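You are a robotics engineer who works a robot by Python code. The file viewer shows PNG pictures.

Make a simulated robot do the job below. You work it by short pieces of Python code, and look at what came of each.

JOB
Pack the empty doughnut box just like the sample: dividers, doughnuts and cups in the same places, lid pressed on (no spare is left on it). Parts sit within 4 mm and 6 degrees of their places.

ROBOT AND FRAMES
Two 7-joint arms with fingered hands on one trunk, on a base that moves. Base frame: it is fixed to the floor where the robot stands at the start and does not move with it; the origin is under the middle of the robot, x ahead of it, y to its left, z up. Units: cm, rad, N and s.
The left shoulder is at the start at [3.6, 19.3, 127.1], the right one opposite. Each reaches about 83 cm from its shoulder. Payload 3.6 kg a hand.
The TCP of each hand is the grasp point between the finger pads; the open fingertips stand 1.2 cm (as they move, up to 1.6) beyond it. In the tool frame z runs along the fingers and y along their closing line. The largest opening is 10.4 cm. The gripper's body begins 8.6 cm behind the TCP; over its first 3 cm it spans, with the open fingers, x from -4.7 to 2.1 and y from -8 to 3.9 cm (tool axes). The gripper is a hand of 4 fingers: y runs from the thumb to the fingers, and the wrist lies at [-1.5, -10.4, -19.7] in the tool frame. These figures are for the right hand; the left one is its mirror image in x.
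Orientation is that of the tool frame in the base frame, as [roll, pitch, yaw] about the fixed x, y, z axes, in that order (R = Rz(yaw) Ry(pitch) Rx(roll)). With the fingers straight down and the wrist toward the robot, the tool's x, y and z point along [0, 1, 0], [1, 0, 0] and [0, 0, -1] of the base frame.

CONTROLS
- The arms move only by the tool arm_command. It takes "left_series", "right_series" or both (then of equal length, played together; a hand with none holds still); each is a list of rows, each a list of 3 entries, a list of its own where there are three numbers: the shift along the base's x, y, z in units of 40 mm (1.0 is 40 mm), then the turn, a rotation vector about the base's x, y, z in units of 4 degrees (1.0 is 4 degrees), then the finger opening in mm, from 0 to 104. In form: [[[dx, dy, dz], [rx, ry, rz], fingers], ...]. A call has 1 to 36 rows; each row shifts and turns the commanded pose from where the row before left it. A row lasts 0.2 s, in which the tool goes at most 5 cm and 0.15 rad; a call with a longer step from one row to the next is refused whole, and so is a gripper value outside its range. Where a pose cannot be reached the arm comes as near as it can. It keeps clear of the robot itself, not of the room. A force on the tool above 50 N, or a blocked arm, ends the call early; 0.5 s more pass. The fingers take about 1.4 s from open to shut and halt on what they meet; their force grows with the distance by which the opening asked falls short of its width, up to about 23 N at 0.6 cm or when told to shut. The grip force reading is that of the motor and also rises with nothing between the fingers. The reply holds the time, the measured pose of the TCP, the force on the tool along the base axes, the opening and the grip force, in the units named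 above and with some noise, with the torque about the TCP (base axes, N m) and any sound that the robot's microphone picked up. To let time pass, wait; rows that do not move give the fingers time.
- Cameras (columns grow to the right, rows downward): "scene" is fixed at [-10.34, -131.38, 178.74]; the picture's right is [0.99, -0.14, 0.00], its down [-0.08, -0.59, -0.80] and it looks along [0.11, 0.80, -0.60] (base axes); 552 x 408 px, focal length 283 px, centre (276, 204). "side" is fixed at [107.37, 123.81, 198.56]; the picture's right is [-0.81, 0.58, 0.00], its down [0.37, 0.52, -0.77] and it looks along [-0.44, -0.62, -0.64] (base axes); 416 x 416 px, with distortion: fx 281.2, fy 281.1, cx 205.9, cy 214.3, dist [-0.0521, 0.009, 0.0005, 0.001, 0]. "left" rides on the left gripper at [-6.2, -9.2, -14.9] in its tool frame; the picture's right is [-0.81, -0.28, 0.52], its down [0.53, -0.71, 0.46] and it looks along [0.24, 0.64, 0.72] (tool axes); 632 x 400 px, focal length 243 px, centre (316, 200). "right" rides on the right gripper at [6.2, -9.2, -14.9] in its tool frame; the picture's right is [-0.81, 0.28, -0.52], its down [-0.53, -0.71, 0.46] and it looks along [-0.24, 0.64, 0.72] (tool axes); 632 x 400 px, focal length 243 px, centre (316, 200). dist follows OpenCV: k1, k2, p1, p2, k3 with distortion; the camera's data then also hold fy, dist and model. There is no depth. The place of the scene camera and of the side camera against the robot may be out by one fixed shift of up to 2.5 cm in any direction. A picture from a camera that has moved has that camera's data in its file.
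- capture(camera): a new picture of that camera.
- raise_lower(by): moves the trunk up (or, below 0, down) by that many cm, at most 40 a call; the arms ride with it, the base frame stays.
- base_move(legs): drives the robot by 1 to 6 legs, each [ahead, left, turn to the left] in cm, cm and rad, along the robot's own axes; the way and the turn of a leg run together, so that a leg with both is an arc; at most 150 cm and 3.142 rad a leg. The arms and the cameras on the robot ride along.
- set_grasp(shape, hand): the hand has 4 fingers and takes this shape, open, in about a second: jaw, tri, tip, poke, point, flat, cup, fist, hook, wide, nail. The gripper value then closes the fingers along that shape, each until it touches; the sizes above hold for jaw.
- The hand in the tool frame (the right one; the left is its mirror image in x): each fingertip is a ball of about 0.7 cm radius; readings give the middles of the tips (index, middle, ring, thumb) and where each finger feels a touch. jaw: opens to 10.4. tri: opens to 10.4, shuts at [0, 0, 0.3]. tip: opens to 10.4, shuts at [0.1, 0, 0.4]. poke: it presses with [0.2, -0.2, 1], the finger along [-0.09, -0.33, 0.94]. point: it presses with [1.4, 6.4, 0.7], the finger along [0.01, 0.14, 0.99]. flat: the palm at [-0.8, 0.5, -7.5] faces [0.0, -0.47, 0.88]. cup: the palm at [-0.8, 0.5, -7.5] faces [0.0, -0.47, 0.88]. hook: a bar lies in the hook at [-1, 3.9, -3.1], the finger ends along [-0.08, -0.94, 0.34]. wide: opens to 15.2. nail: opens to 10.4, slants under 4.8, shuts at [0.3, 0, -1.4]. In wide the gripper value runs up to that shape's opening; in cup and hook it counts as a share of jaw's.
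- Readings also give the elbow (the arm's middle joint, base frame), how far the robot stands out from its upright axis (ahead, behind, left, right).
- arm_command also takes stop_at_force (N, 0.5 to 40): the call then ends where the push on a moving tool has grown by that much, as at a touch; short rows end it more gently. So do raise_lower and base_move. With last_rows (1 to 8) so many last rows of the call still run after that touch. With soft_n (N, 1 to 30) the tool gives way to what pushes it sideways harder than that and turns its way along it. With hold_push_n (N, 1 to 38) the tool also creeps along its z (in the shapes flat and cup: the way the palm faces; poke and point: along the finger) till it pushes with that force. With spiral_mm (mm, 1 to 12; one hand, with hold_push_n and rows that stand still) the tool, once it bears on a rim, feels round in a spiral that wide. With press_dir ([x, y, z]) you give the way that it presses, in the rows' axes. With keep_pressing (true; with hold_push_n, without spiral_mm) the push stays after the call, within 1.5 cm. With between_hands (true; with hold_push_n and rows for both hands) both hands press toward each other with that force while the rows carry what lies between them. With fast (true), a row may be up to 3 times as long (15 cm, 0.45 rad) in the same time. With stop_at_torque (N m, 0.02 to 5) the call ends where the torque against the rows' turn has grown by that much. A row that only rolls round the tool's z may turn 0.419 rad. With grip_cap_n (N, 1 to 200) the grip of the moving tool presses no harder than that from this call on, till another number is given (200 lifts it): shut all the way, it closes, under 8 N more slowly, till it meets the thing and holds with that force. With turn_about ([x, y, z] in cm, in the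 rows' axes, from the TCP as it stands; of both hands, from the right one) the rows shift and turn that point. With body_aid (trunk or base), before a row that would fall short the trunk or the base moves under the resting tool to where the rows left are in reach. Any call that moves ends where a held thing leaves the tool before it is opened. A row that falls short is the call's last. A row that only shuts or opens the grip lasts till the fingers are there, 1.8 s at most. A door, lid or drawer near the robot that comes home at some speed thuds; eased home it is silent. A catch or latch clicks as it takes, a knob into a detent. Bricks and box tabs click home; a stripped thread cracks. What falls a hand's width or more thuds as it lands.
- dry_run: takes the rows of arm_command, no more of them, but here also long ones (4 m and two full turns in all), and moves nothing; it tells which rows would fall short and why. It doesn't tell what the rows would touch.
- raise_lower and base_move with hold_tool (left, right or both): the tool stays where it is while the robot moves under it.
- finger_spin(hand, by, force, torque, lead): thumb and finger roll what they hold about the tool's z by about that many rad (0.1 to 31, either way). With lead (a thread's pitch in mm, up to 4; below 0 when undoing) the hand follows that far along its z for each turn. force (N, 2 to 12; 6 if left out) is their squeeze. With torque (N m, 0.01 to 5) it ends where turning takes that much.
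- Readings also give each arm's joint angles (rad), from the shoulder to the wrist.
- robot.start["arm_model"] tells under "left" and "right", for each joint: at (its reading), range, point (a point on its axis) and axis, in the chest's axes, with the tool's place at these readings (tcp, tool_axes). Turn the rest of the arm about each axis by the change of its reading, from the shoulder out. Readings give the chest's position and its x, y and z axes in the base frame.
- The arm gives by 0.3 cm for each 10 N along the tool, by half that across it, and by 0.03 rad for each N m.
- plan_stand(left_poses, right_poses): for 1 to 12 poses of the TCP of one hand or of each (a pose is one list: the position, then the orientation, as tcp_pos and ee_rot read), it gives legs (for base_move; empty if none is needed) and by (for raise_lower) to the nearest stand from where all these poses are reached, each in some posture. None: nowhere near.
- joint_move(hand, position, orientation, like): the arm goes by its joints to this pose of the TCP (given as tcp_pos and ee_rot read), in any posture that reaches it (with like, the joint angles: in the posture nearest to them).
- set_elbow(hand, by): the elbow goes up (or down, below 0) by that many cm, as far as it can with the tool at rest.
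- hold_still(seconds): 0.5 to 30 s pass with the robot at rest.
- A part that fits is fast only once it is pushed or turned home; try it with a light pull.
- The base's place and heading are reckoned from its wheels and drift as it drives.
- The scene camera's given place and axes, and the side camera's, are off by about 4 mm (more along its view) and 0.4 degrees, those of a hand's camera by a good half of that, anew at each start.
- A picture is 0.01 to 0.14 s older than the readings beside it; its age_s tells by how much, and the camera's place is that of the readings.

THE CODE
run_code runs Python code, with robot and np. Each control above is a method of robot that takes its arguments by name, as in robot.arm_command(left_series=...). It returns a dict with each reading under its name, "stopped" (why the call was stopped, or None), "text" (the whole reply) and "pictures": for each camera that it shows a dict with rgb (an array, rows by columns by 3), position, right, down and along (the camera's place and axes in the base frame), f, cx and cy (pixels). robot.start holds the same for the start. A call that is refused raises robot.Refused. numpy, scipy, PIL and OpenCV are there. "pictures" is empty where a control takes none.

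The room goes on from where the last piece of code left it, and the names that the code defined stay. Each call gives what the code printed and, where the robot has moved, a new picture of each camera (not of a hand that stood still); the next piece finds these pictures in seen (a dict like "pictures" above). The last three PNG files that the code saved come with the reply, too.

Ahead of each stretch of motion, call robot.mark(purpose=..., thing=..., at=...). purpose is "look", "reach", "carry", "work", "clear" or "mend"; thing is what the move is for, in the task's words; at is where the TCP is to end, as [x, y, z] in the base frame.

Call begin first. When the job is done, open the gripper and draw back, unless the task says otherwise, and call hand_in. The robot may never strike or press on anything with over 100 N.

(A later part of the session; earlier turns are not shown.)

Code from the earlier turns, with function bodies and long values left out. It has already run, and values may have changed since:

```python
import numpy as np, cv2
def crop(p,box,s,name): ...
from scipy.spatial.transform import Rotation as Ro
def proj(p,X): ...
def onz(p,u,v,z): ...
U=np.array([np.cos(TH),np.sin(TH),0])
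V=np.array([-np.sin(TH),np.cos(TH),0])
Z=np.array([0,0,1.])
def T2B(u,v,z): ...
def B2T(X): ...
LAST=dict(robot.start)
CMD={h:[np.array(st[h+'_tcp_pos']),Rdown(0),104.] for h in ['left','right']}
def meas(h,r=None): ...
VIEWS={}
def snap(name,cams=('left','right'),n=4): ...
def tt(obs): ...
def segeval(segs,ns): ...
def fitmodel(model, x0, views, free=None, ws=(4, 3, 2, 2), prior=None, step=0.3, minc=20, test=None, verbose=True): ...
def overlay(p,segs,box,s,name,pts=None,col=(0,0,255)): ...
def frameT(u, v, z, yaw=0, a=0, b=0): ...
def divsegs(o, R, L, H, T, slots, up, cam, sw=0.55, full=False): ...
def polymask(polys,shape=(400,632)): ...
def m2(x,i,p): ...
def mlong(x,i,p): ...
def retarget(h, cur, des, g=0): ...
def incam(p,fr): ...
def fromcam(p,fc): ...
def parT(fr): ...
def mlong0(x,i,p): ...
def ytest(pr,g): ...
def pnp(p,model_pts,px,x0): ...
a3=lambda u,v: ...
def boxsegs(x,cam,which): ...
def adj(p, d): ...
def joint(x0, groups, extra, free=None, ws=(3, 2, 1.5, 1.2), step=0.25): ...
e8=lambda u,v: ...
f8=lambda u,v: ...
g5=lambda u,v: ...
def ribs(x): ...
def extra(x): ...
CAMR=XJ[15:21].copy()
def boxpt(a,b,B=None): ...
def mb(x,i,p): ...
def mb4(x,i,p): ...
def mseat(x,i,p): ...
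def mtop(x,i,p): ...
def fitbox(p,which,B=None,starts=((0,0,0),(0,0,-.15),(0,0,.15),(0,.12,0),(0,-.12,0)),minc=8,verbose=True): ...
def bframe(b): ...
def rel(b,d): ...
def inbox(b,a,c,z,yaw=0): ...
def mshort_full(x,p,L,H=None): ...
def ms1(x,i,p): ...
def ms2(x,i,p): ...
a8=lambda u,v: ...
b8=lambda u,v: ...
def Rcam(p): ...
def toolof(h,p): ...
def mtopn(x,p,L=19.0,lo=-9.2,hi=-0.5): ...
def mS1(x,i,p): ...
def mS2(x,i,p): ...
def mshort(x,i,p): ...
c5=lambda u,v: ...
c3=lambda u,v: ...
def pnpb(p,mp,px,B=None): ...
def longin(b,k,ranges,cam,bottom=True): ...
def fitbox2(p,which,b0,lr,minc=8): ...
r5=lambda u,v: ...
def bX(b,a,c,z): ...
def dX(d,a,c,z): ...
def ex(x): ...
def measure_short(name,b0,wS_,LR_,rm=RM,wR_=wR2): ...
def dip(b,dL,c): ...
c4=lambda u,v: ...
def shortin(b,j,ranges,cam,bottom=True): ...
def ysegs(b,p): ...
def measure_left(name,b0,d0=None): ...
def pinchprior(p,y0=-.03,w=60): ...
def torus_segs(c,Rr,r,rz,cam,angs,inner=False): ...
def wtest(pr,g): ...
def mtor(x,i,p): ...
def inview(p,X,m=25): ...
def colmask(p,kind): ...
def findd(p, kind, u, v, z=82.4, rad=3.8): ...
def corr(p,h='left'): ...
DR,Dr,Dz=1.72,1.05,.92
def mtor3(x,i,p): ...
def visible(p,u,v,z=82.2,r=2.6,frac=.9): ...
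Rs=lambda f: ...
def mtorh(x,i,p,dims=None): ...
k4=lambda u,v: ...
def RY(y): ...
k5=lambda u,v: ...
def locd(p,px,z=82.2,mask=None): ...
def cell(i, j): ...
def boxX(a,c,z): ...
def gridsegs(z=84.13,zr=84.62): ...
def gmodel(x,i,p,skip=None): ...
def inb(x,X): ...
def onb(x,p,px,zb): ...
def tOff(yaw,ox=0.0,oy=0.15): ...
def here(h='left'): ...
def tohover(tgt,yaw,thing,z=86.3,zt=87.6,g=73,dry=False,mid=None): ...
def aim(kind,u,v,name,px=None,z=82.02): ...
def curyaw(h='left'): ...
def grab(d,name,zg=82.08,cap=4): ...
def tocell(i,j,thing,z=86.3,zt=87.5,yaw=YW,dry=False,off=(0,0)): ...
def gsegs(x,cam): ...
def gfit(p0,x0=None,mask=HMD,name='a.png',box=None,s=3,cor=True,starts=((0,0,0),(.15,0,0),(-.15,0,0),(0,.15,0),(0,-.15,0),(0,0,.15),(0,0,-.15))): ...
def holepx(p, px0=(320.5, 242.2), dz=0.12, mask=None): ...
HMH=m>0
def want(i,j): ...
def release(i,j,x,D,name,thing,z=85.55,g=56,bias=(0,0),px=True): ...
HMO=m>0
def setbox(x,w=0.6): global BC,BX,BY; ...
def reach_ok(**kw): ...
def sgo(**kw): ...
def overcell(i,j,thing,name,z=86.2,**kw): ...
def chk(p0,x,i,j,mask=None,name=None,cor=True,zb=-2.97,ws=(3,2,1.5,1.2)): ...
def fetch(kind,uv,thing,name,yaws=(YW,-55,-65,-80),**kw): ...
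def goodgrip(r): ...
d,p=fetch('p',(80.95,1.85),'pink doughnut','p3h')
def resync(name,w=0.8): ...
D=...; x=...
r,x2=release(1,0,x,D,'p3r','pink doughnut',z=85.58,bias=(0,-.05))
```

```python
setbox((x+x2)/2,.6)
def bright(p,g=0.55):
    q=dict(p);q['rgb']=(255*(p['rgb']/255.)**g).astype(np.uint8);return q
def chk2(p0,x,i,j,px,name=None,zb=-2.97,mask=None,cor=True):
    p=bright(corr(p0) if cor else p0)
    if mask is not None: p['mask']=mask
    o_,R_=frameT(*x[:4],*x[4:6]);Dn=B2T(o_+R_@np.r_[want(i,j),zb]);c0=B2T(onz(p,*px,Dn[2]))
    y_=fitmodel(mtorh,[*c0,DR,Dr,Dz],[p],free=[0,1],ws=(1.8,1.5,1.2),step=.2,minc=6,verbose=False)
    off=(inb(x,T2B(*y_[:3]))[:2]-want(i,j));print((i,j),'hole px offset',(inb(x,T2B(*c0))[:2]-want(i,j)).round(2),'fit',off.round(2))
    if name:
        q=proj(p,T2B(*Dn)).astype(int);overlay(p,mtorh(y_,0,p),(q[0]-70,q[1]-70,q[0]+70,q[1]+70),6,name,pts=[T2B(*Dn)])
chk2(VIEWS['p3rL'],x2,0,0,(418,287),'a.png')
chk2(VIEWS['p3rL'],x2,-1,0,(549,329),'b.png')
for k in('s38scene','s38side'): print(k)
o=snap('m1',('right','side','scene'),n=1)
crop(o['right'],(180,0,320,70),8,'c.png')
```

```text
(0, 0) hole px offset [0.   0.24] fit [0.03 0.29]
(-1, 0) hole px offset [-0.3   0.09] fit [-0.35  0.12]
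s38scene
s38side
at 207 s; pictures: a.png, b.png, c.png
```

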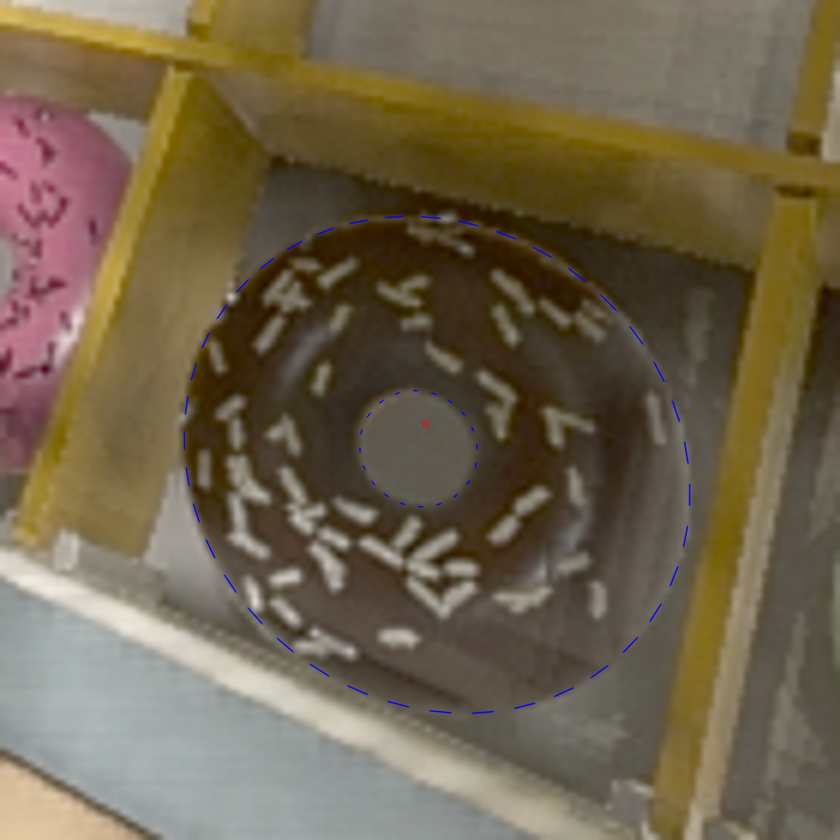

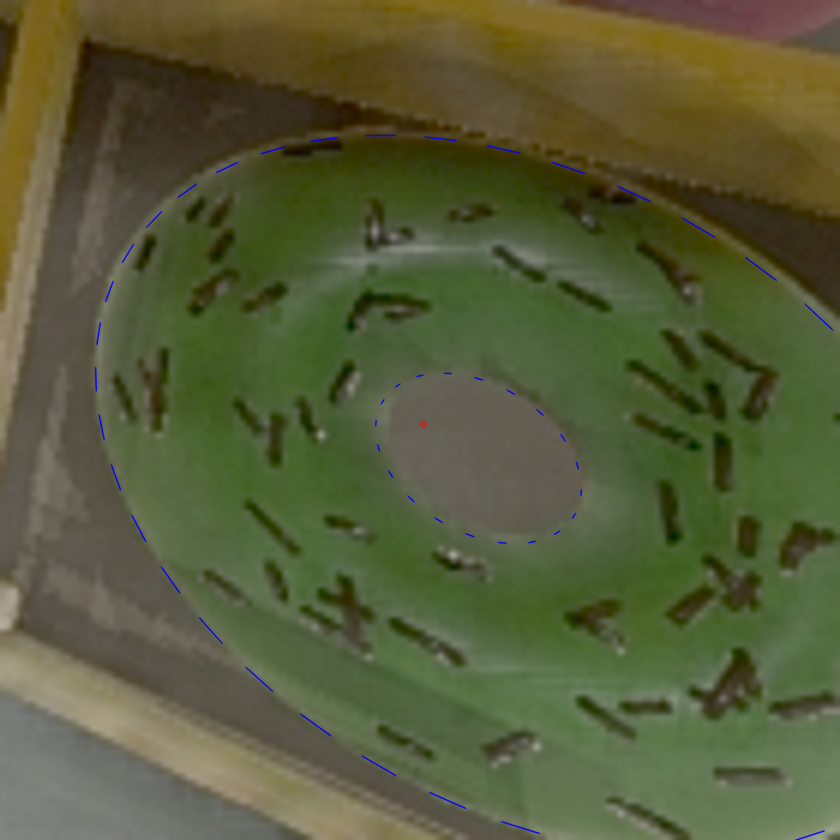

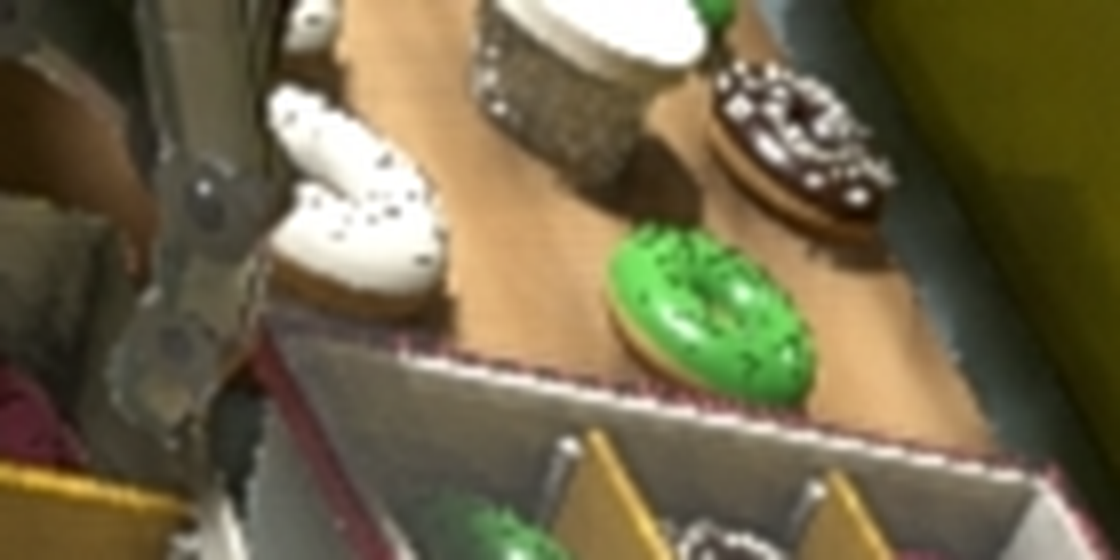

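```python
d,p=fetch('c',(81.8,8.8),'chocolate doughnut','c2h',yaws=(-40,))
crop(VIEWS['c2hL'],(100,150,450,400),3,'b.png')
```

```text
t 210.3 stopped: None
  left T [81.53  8.77 85.89] yaw -40.39 zax [ 0.002  0.003 -1.   ] F [-0.   0.5  0.9] M [-0.02  0.03  0.03] w 7.3 gf 0.0
  | left joints allow a turn about the tool's z of: [3.316, -2.443]
  | stops so far: 1
n 116 med|r| 0.472 inl 0.65 sd [0.009 0.008]
start [81.91  8.64] fit [81.83  8.66] tcp by cam [81.56  8.68 85.87] cmd [81.69  8.9  85.8 ]
at 210 s; pictures: scene, left, side, a.png, b.png
```

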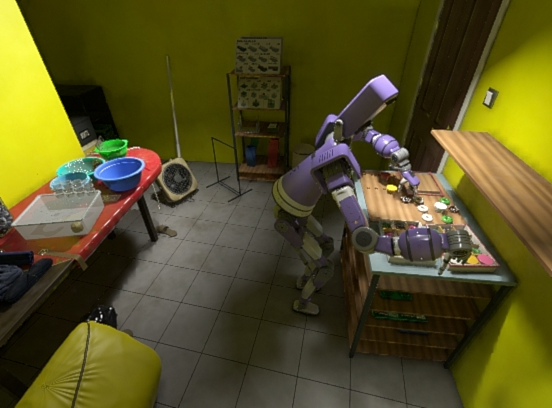

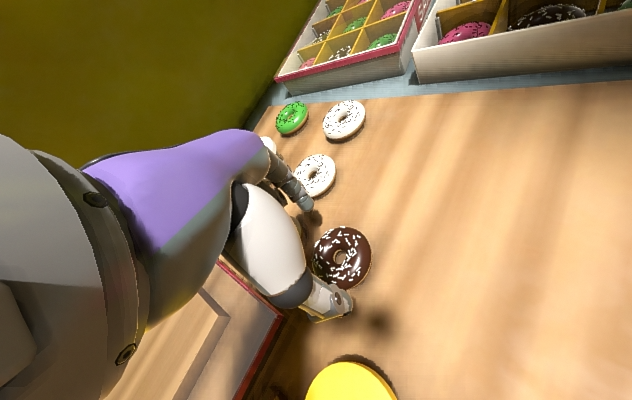

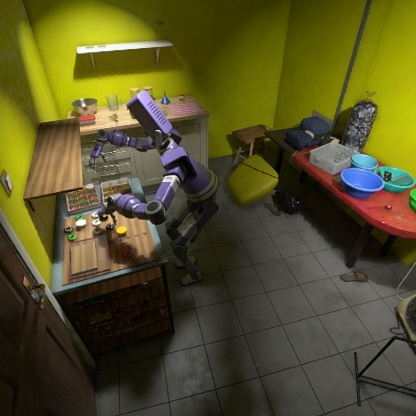

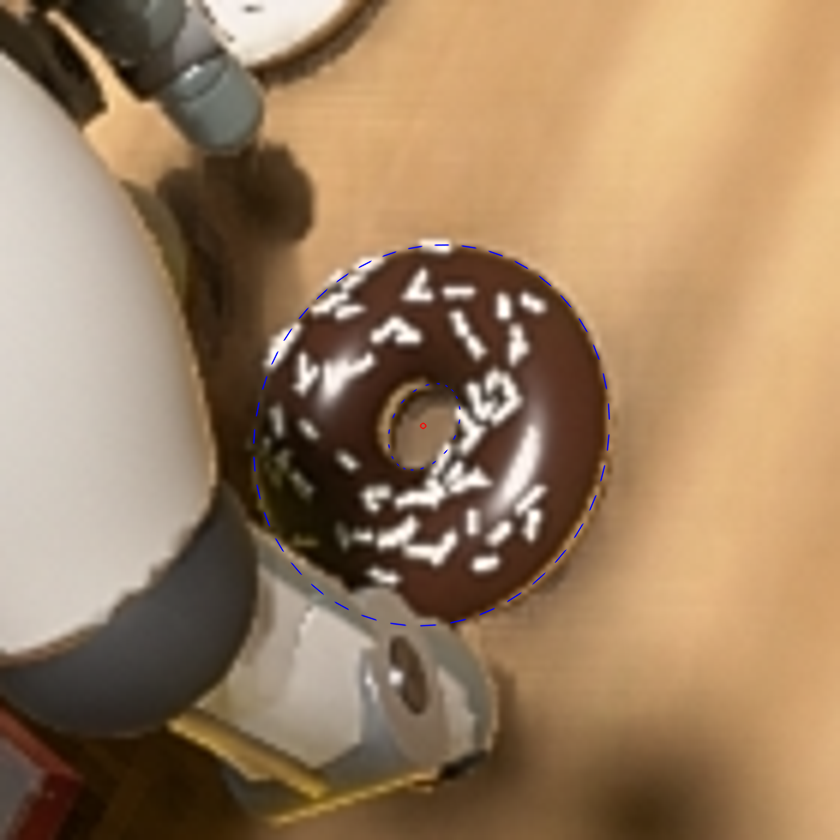

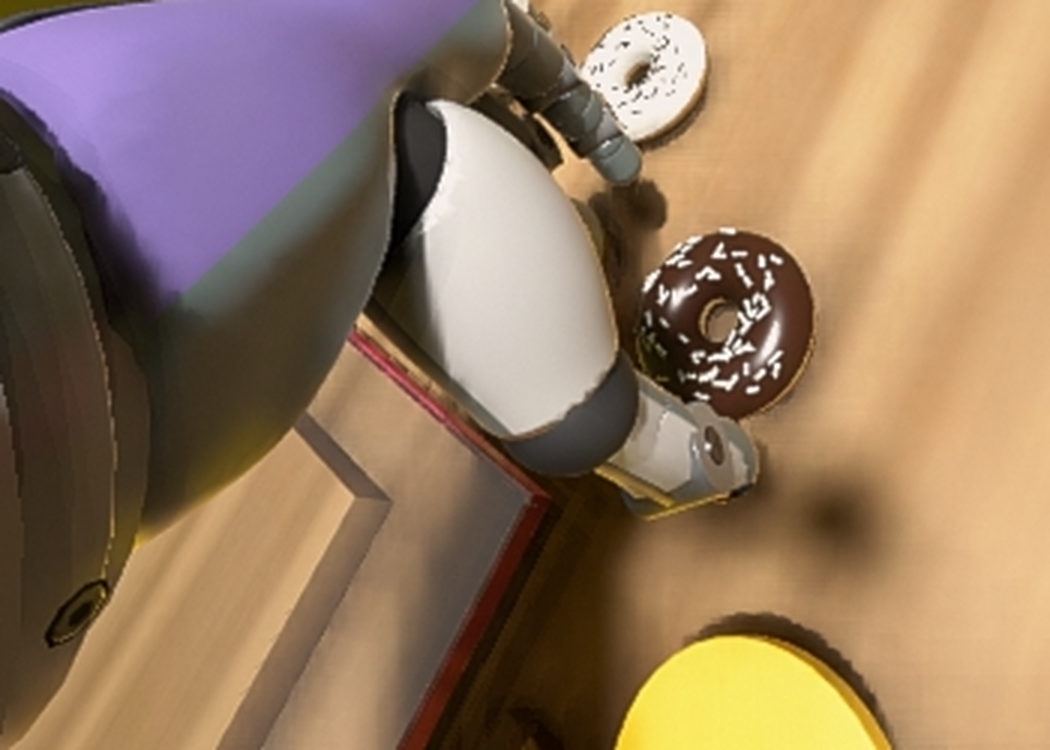

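```python
pp=corr(VIEWS['c2hL'])
for px in((345,361.5),(308,392),(395,395)): print(B2T(onz(pp,*px,84.7)).round(2))
print('g2',locd(pp,(291.5,118),82.02))
resync('c2h')
r=grab(d,'c2h',zg=82.08)
if goodgrip(r): x,D=overcell(-1,2,'chocolate doughnut','c2c',z=86.3,off=(.12,-.1))
```

```text
[76.95 14.55 84.7 ]
[78.39 17.3  84.7 ]
[73.8  14.34 84.7 ]
n 120 med|r| 0.214 inl 0.89 sd [0.016 0.016]
[99.17 -7.17 82.02] [99.313 -7.243]
g2 [99.31313836 -7.24332636]
resync [-0.14 -0.17  0.08]
target [81.72  8.84]
t 212.4 stopped: None
  left T [81.74  8.93 82.05] yaw -40.39 zax [ 0.002  0.003 -1.   ] F [ 0.   0.6 -0.1] M [-0.03 -0.02 -0.01] w 7.3 gf 0.1
  | left joints allow a turn about the tool's z of: [3.142, -2.618]
  | stops so far: 1
t 214.1 stopped: None
  left T [81.74  8.93 82.09] yaw -40.39 zax [ 0.002  0.003 -1.   ] F [ 0.  -1.2 -0.5] M [-0.03 -0.01  0.01] w 5.1 gf 3.8
  | left_touch: [[-0.1, 2.82, 0.37], -, -, [-0.09, -2.7, 0.3]]
  | left joints allow a turn about the tool's z of: [3.142, -2.618]
  | stops so far: 1
[[-0.03, 3.28, 0.39], [0.92, -0.48, -5.21], [2.5, -0.74, -5.96], [0.0, -3.32, 0.3]]
good grip
t 219.0 stopped: None
  left T [ 66.43 -29.18  86.27] yaw -45.72 zax [ 0.     0.004 -1.   ] F [ 0.4  1.  -0.4] M [-0.    0.05  0.03] w 5.07 gf 4.6
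  | left_touch: [[-0.15, 2.88, 0.37], -, -, [-0.08, -2.59, 0.32]]
  | left joints allow a turn about the tool's z of: [2.094, -1.047]
  | stops so far: 1
[[-0.03, 3.28, 0.39], [0.93, -0.44, -5.51], [2.45, -0.64, -6.21], [-0.04, -3.21, 0.3]]
box [ 72.697 -26.153  84.618  -0.896   0.512   0.027] inl 146 / 225
held doughnut, tool [-0.04  0.28  0.12] px [320.7 241.2]
doughnut off [0.58 0.  ] tcp off [0.41 0.22 1.91]
at 219 s; pictures: scene, left, side, a.png
```

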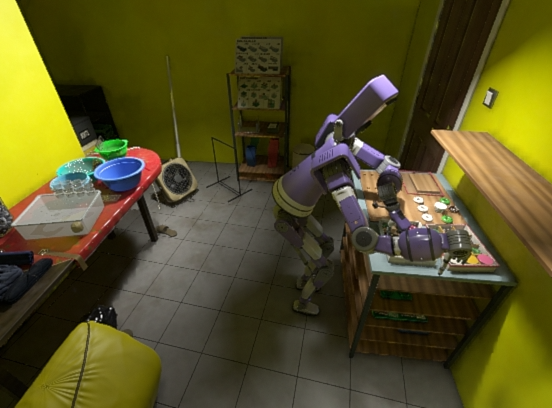

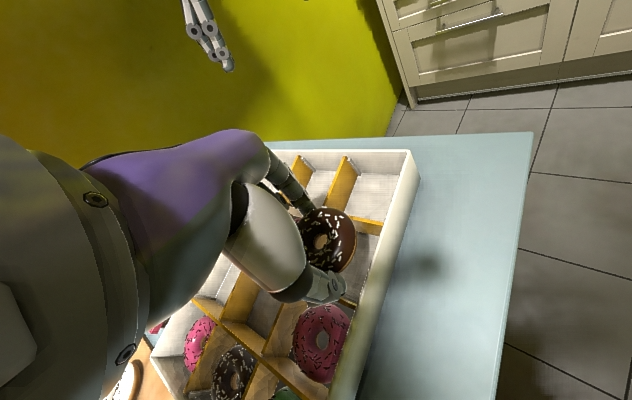

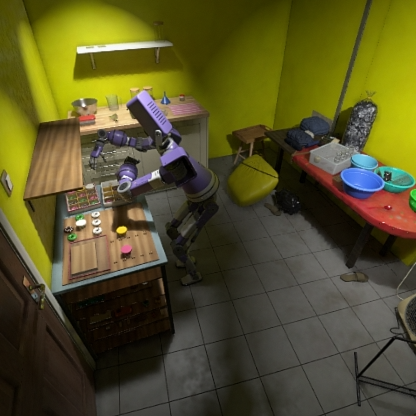

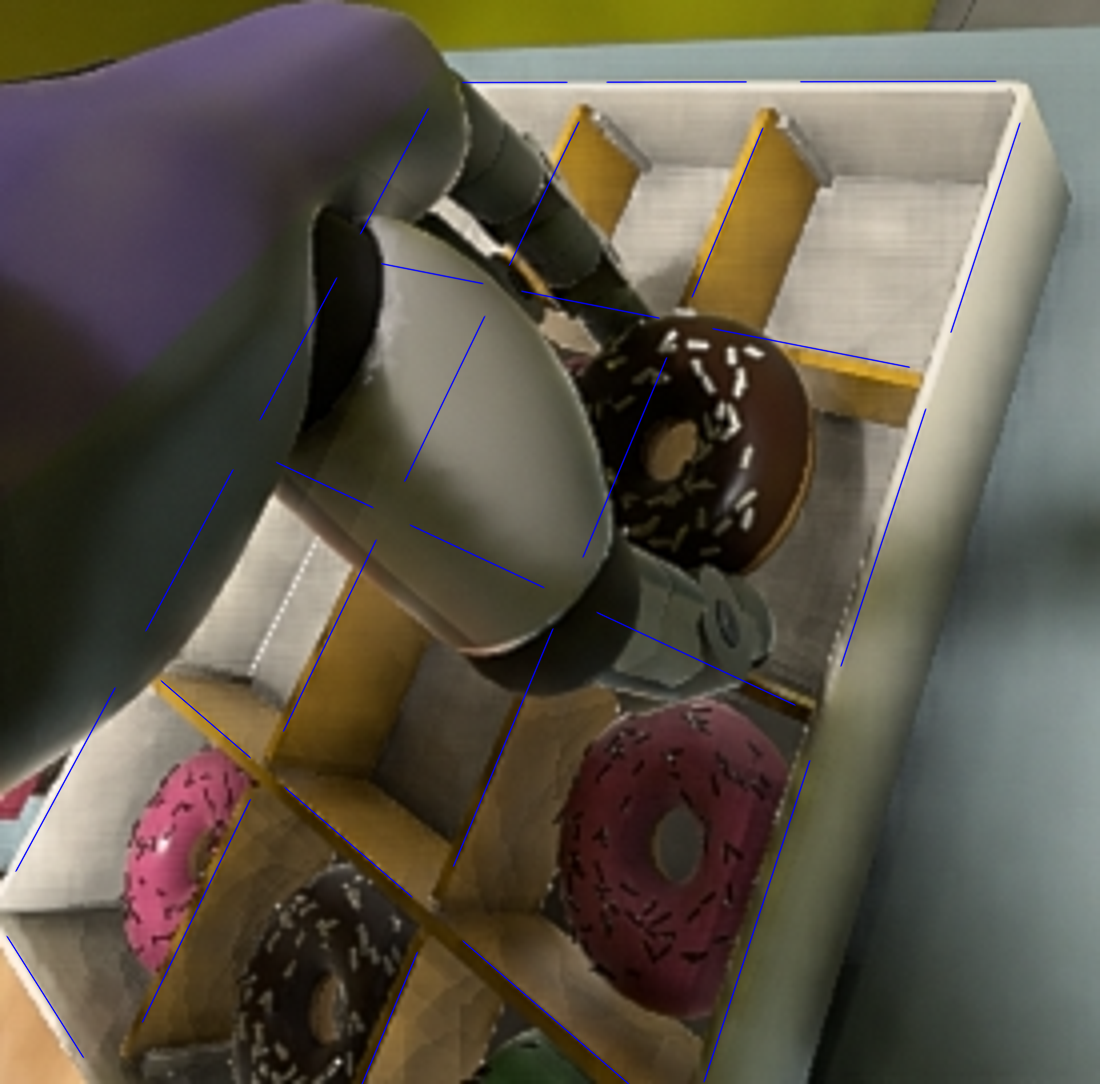

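```python
ST=[(a,b_,c) for a in(-.2,0,.2,.4) for b_ in(-.2,0,.2) for c in(-.1,.1)]
o=snap('c2c',n=1)
x,p=gfit(o['left'],s=4,starts=ST)
D=holepx(o['left'],mask=HMH);t,R=toolof('left',o['left']);print(B2T(t))
print('doughnut off',(inb(x,D)[:2]-want(-1,2)).round(2),'tcp off',(inb(x,t)-np.r_[want(-1,2),0]).round(2))
```

```text
box [ 72.81  -25.945  84.821  -1.013   0.122   0.173] inl 161 / 221
held doughnut, tool [-0.04  0.28  0.12] px [320.7 241.2]
[ 66.59138411 -29.08623645  86.50521493]
doughnut off [ 0.47 -0.23] tcp off [ 0.3  -0.01  1.67]
at 219 s; pictures: a.png
```

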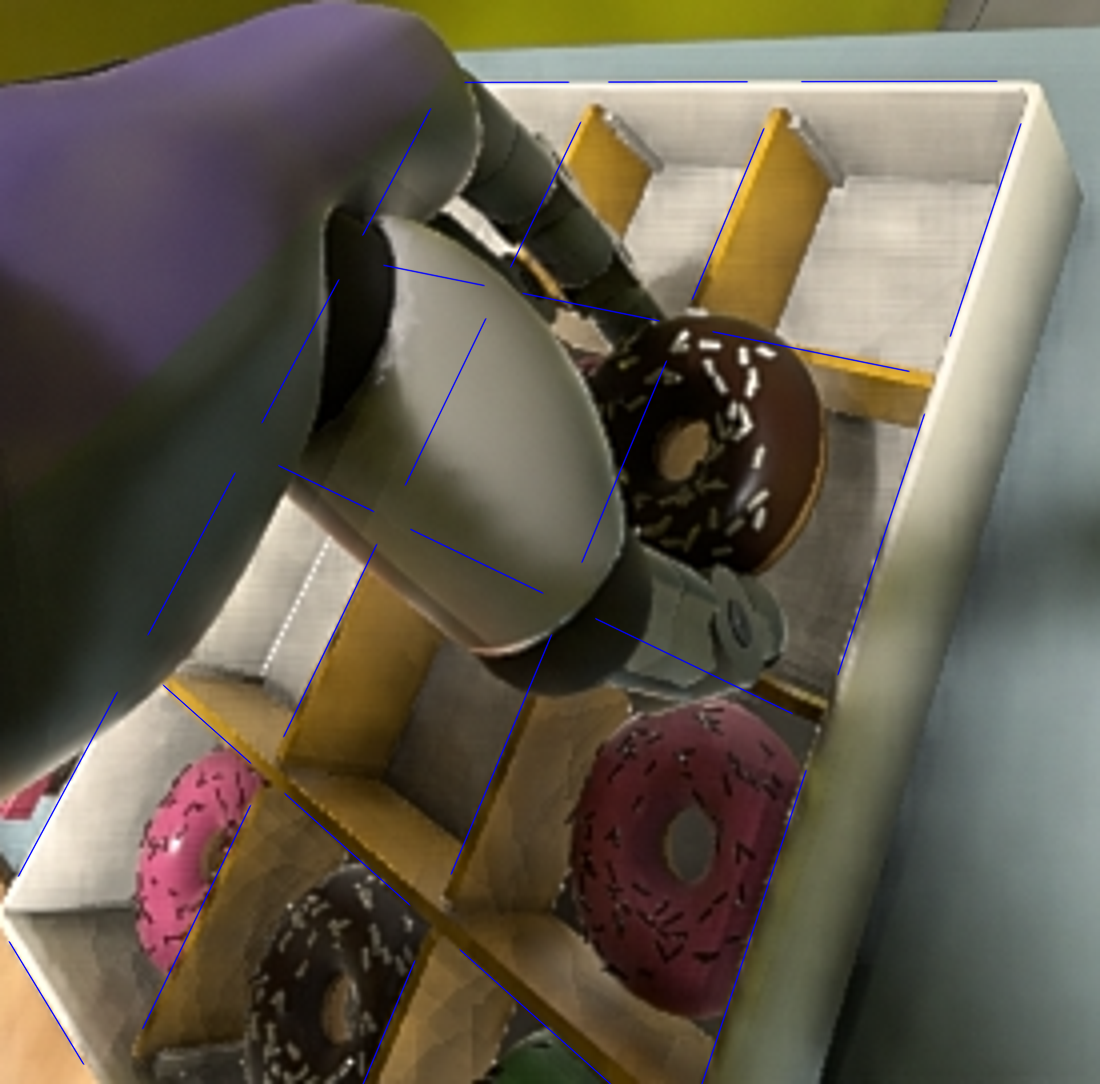

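```python
ST2=[(0,0,0),(.2,0,0),(-.2,0,0),(0,.2,0),(0,-.2,0),(0,0,.2),(0,0,-.2),(.2,0,.2),(-.2,0,-.2),(.2,.2,0),(-.2,-.2,0),(.2,-.2,0),(-.2,.2,0)]
gfit.__defaults__=gfit.__defaults__[:-1]+(ST2,)
r,x2=release(-1,2,x,D,'c2r','chocolate doughnut',z=85.6,bias=(.15,-.1))
chk2(VIEWS['c2rL'],x2,-1,2,(341,258),'b.png',mask=HMO)
```

```text
shift [-0.32  0.14]
t 221.1 stopped: None
  left T [ 66.07 -28.91  85.62] yaw -45.72 zax [ 0.     0.004 -1.   ] F [-0.3 -0.5 -0.7] M [ 0.   -0.04  0.02] w 5.59 gf 0.2
  | left joints allow a turn about the tool's z of: [2.094, -1.047]
  | stops so far: 1
[[0.08, 3.5, 0.43], [0.93, -0.38, -4.98], [2.44, -0.65, -5.85], [-0.03, -3.53, 0.29]]
box [ 72.664 -26.001  84.655  -1.116   0.111   0.313] inl 163 / 208
landed offset [-0.1  -0.04]
(-1, 2) hole px offset [0.17 0.2 ] fit [-0.11 -0.03]
at 221 s; pictures: scene, left, side, a.png, b.png
```

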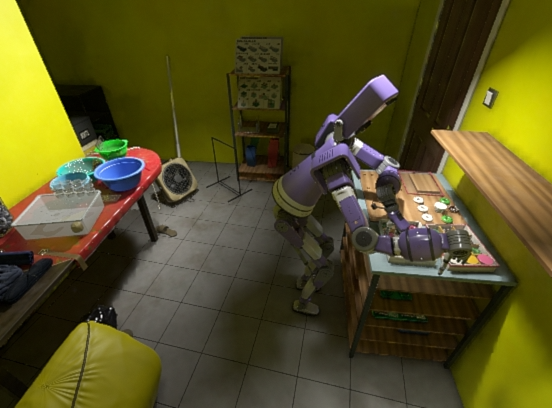

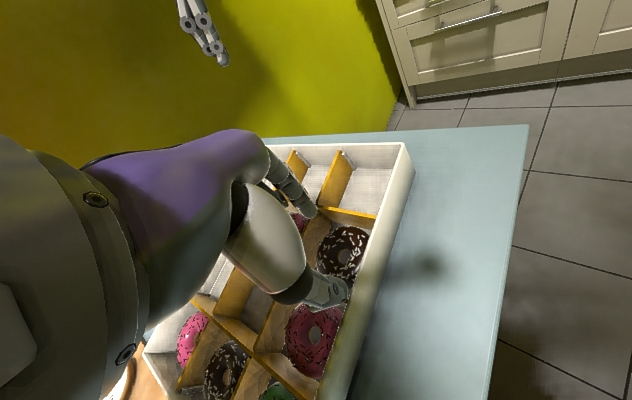

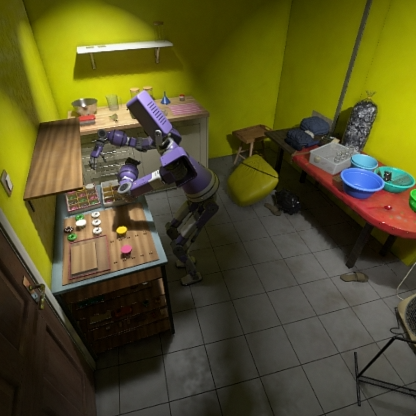

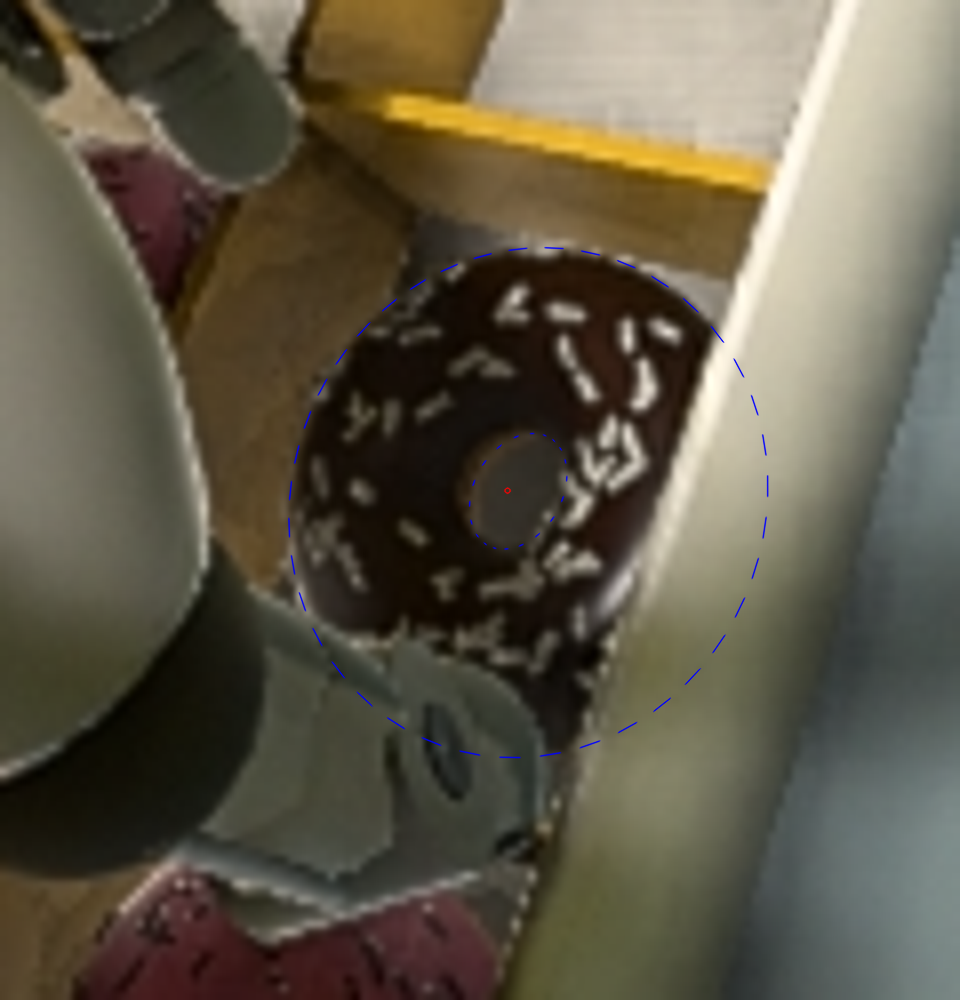

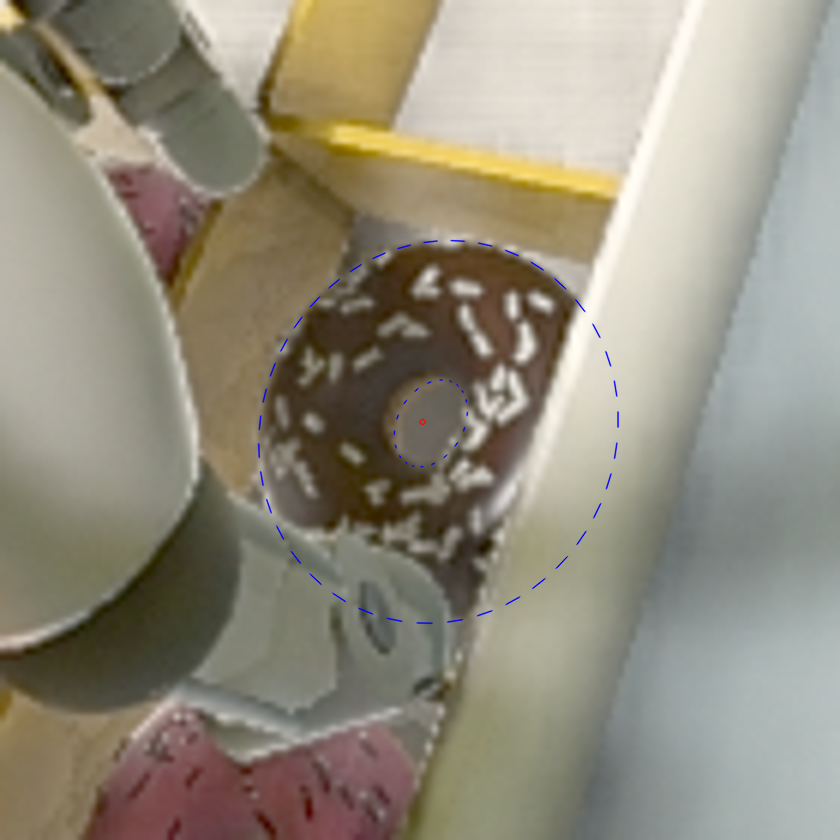

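```python
setbox((x+x2)/2,.4)
d,p=fetch('g',(99.2,-7.2),'green doughnut','g2h',yaws=(-30,))
crop(VIEWS['g2hL'],(100,100,450,400),3,'b.png')
```

```text
t 224.9 stopped: None
  left T [99.18 -7.06 85.94] yaw -30.08 zax [-0.004  0.001 -1.   ] F [ 0.3  0.1 -0.7] M [-0.01  0.02 -0.01] w 7.4 gf 0.0
  | left joints allow a turn about the tool's z of: [0.698, -1.396]
  | stops so far: 1
n 110 med|r| 0.317 inl 0.79 sd [0.01  0.009]
start [98.86 -7.23] fit [99.1 -7. ] tcp by cam [99.08 -7.07 85.9 ] cmd [99.07 -7.12 85.8 ]
at 225 s; pictures: scene, left, side, a.png, b.png
```

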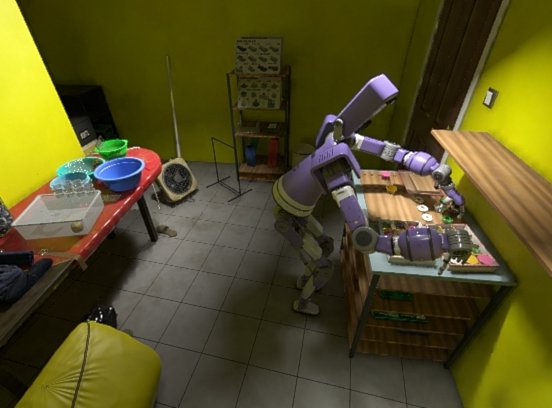

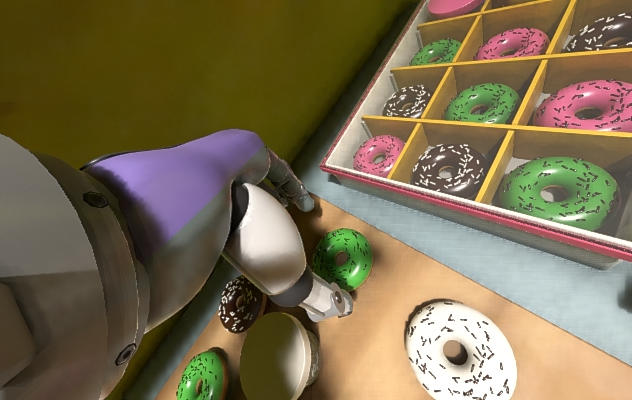

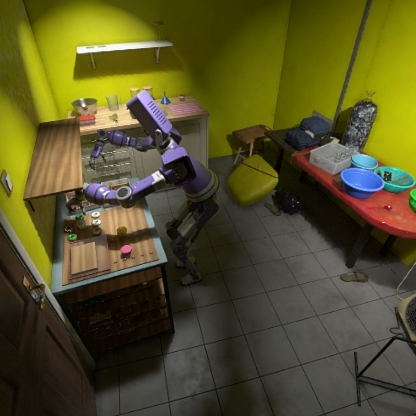

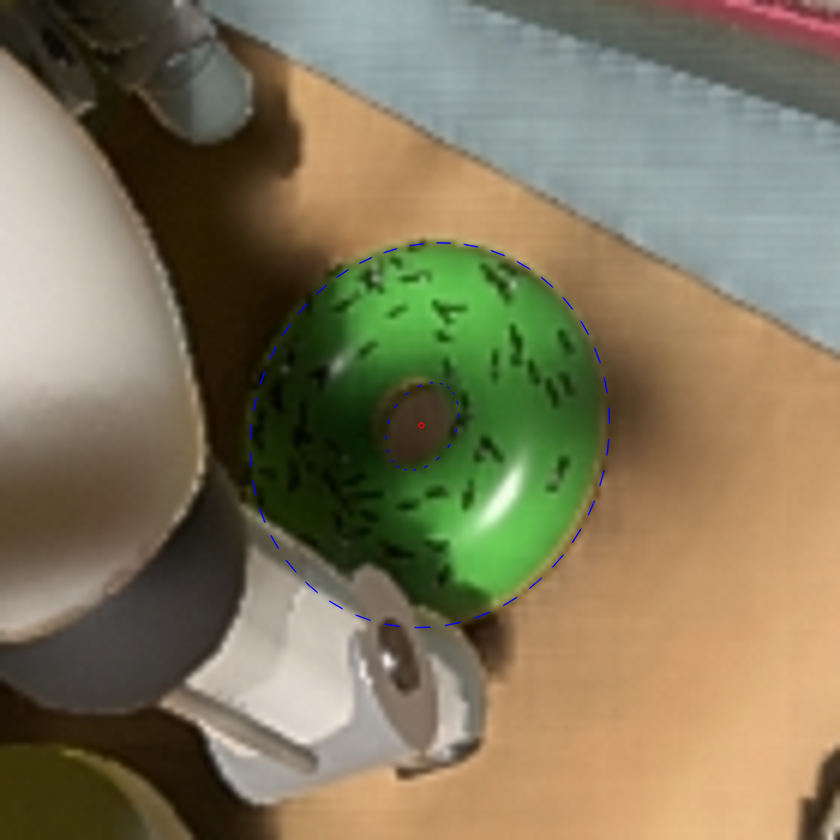

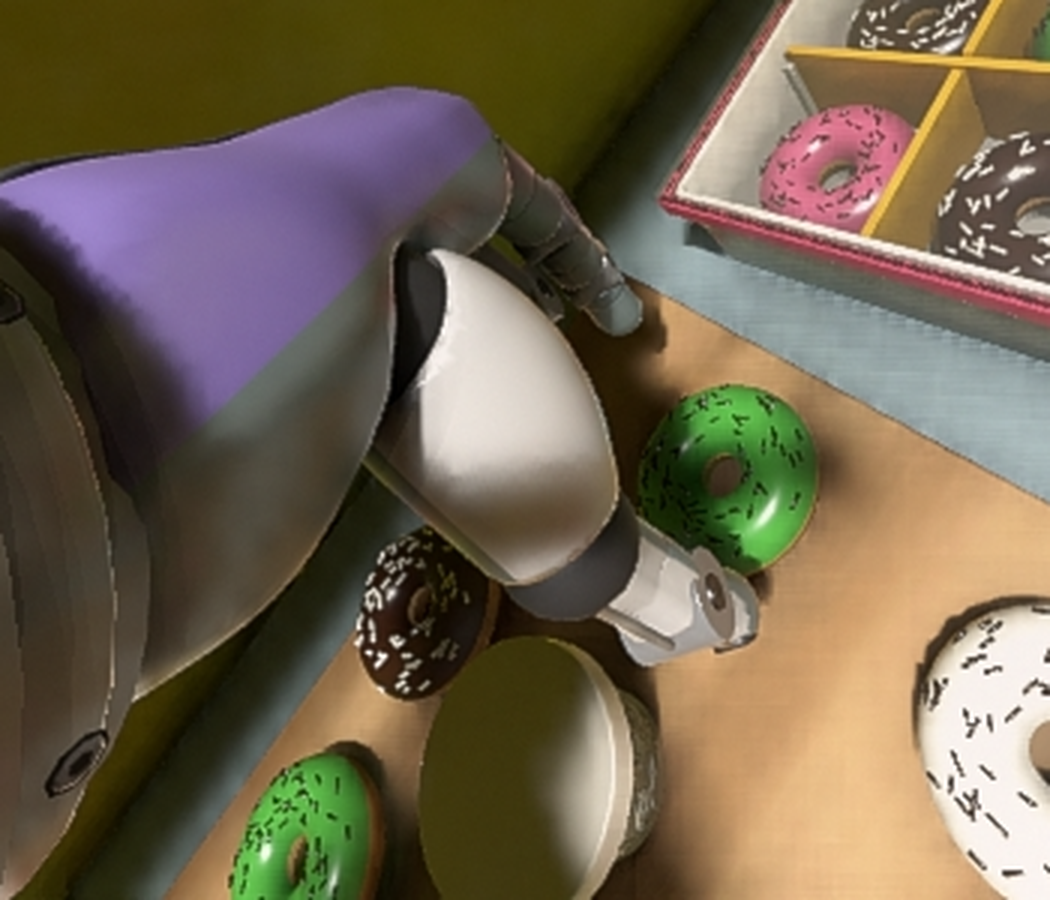

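```python
print(LAST['left_fingertips'])
pp=corr(VIEWS['g2hL'])
print('c3',locd(pp,(241,300.5),82.02));print('g3',locd(pp,(199,387),82.02))
def circ(c,r,angs,d=.04): return [(c+r*(np.cos(a-d)*U+np.sin(a-d)*V),c+r*(np.cos(a+d)*U+np.sin(a+d)*V)) for a in angs]
def cupsegs(c,r,h,cam):
    # c: centre of lid top; far half of top edge, near half of lower edge
    e=cam-c;a0=np.arctan2(e@V,e@U)
    return circ(c,r,a0+np.pi+np.linspace(-1.3,1.3,27))+circ(c-Z*h,r,a0+np.linspace(-1.2,1.2,21))+circ(c,r,a0+np.linspace(-1.2,1.2,21))
mcup=lambda x,i,p:cupsegs(T2B(*x[:3]),x[3],x[4],p['position'])
c0=B2T(onz(pp,272,357,84.5));print(c0)
overlay(pp,mcup([c0[0],c0[1],84.5,2.8,.5],0,pp),(220,290,340,400),8,'a.png')
pq=corr(VIEWS['p3cL']);overlay(pq,mcup([c0[0],c0[1],84.5,2.8,.5],0,pq),(90,310,200,400),8,'b.png')
pr=adj(VIEWS['m1R'],CAMR);overlay(pr,mcup([c0[0],c0[1],84.5,2.8,.5],0,pr),(220,0,290,40),12,'c.png')
```

```text
[[0.06, 4.27, 0.37], [0.93, -0.4, -4.7], [2.51, -0.71, -5.59], [-0.02, -4.43, 0.29]]
n 108 med|r| 0.586 inl 0.53 sd [0.013 0.013]
[106.33   2.46  82.02] [106.334   2.536]
c3 [106.33433849   2.536053  ]
n 72 med|r| 0.373 inl 0.76 sd [0.018 0.012]
[104.41  10.44  82.02] [104.266  10.31 ]
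g3 [104.26629074  10.3100057 ]
[98.08927568  1.64249818 84.5       ]
at 225 s; pictures: a.png, b.png, c.png
```

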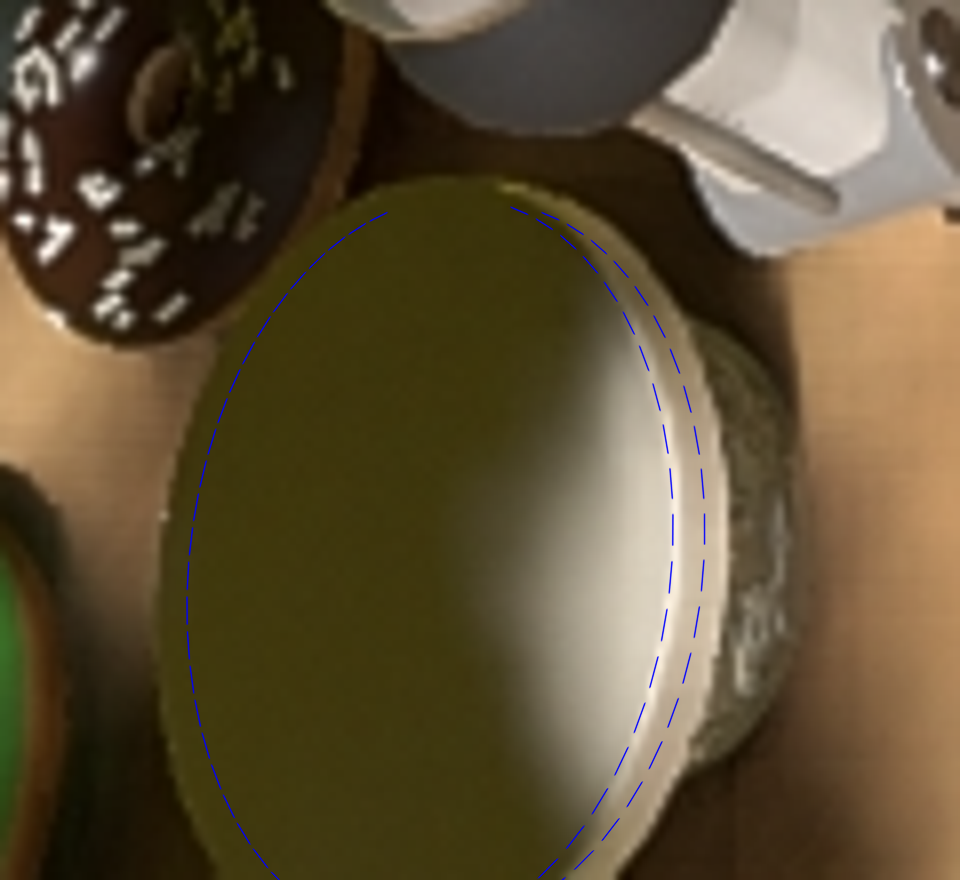

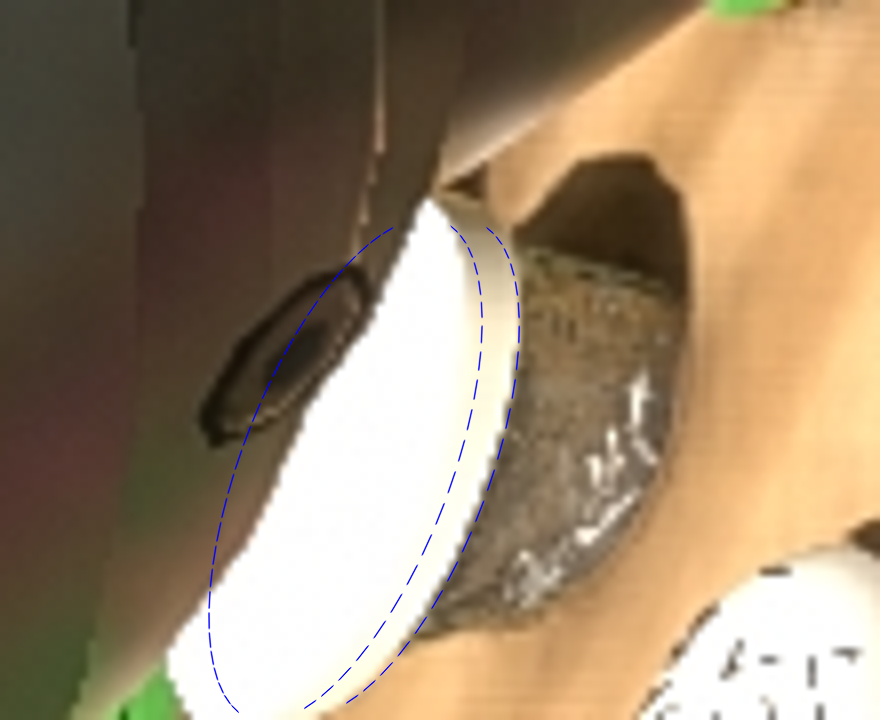

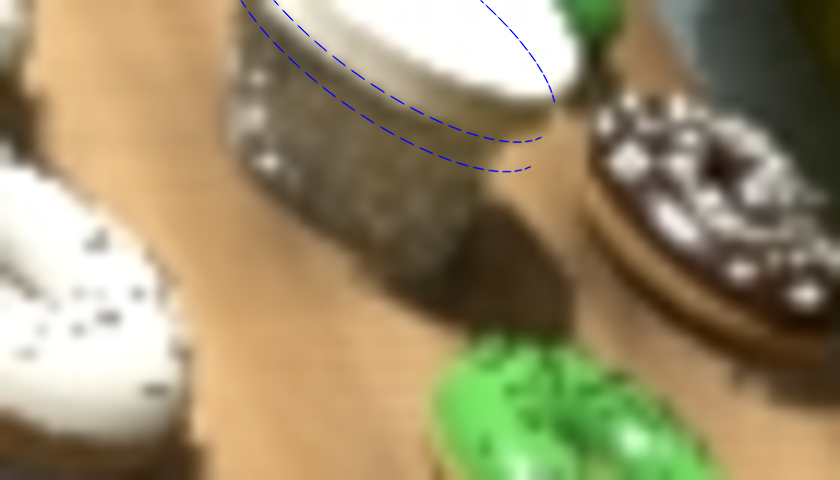

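```python
resync('g2h')
r=grab(d,'g2h',zg=82.08)
if goodgrip(r): x,D=overcell(0,1,'green doughnut','g2c',z=86.0,off=(.1,-.1),zt=87.8)
```

```text
resync [0.06 0.06 0.12]
target [99.01 -6.93]
t 227.0 stopped: None
  left T [99.04 -6.82 82.01] yaw -30.02 zax [-0.004  0.001 -1.   ] F [ 0.6 -0.6  0.6] M [-0.01 -0.    0.03] w 7.4 gf 0.2
  | left joints allow a turn about the tool's z of: [0.524, -1.222]
  | stops so far: 1
t 228.5 stopped: None
  left T [99.07 -6.87 82.  ] yaw -30.08 zax [-0.001 -0.001 -1.   ] F [ 0.  -0.1  0.8] M [-0.01 -0.01 -0.01] w 4.97 gf 3.8
  | left_touch: [[0.07, 2.38, 0.46], -, -, [0.02, -3.07, 0.28]]
  | left joints allow a turn about the tool's z of: [0.524, -1.222]
  | stops so far: 1
[[0.06, 2.91, 0.36], [0.89, -0.36, -5.05], [2.52, -0.7, -5.79], [0.02, -3.73, 0.29]]
good grip
t 232.6 stopped: None
  left T [ 72.76 -22.67  85.99] yaw -45.84 zax [-0.002  0.    -1.   ] F [-0.2  0.4  0.2] M [-0.    0.01 -0.01] w 4.91 gf 3.7
  | left_touch: [[-0.02, 2.41, 0.4], -, -, [-0.06, -3.04, 0.23]]
  | left joints allow a turn about the tool's z of: [2.269, -1.745]
  | stops so far: 1
[[0.06, 2.91, 0.36], [0.95, -0.25, -5.52], [2.52, -0.58, -6.16], [0.0, -3.61, 0.35]]
box [ 72.679 -26.119  84.545  -0.921   0.057   0.055] inl 275 / 349
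held doughnut, tool [ 0.04 -0.03  0.12] px [321.1 245.1]
doughnut off [0.07 0.06] tcp off [0.06 0.01 1.3 ]
at 233 s; pictures: scene, left, side, a.png
```

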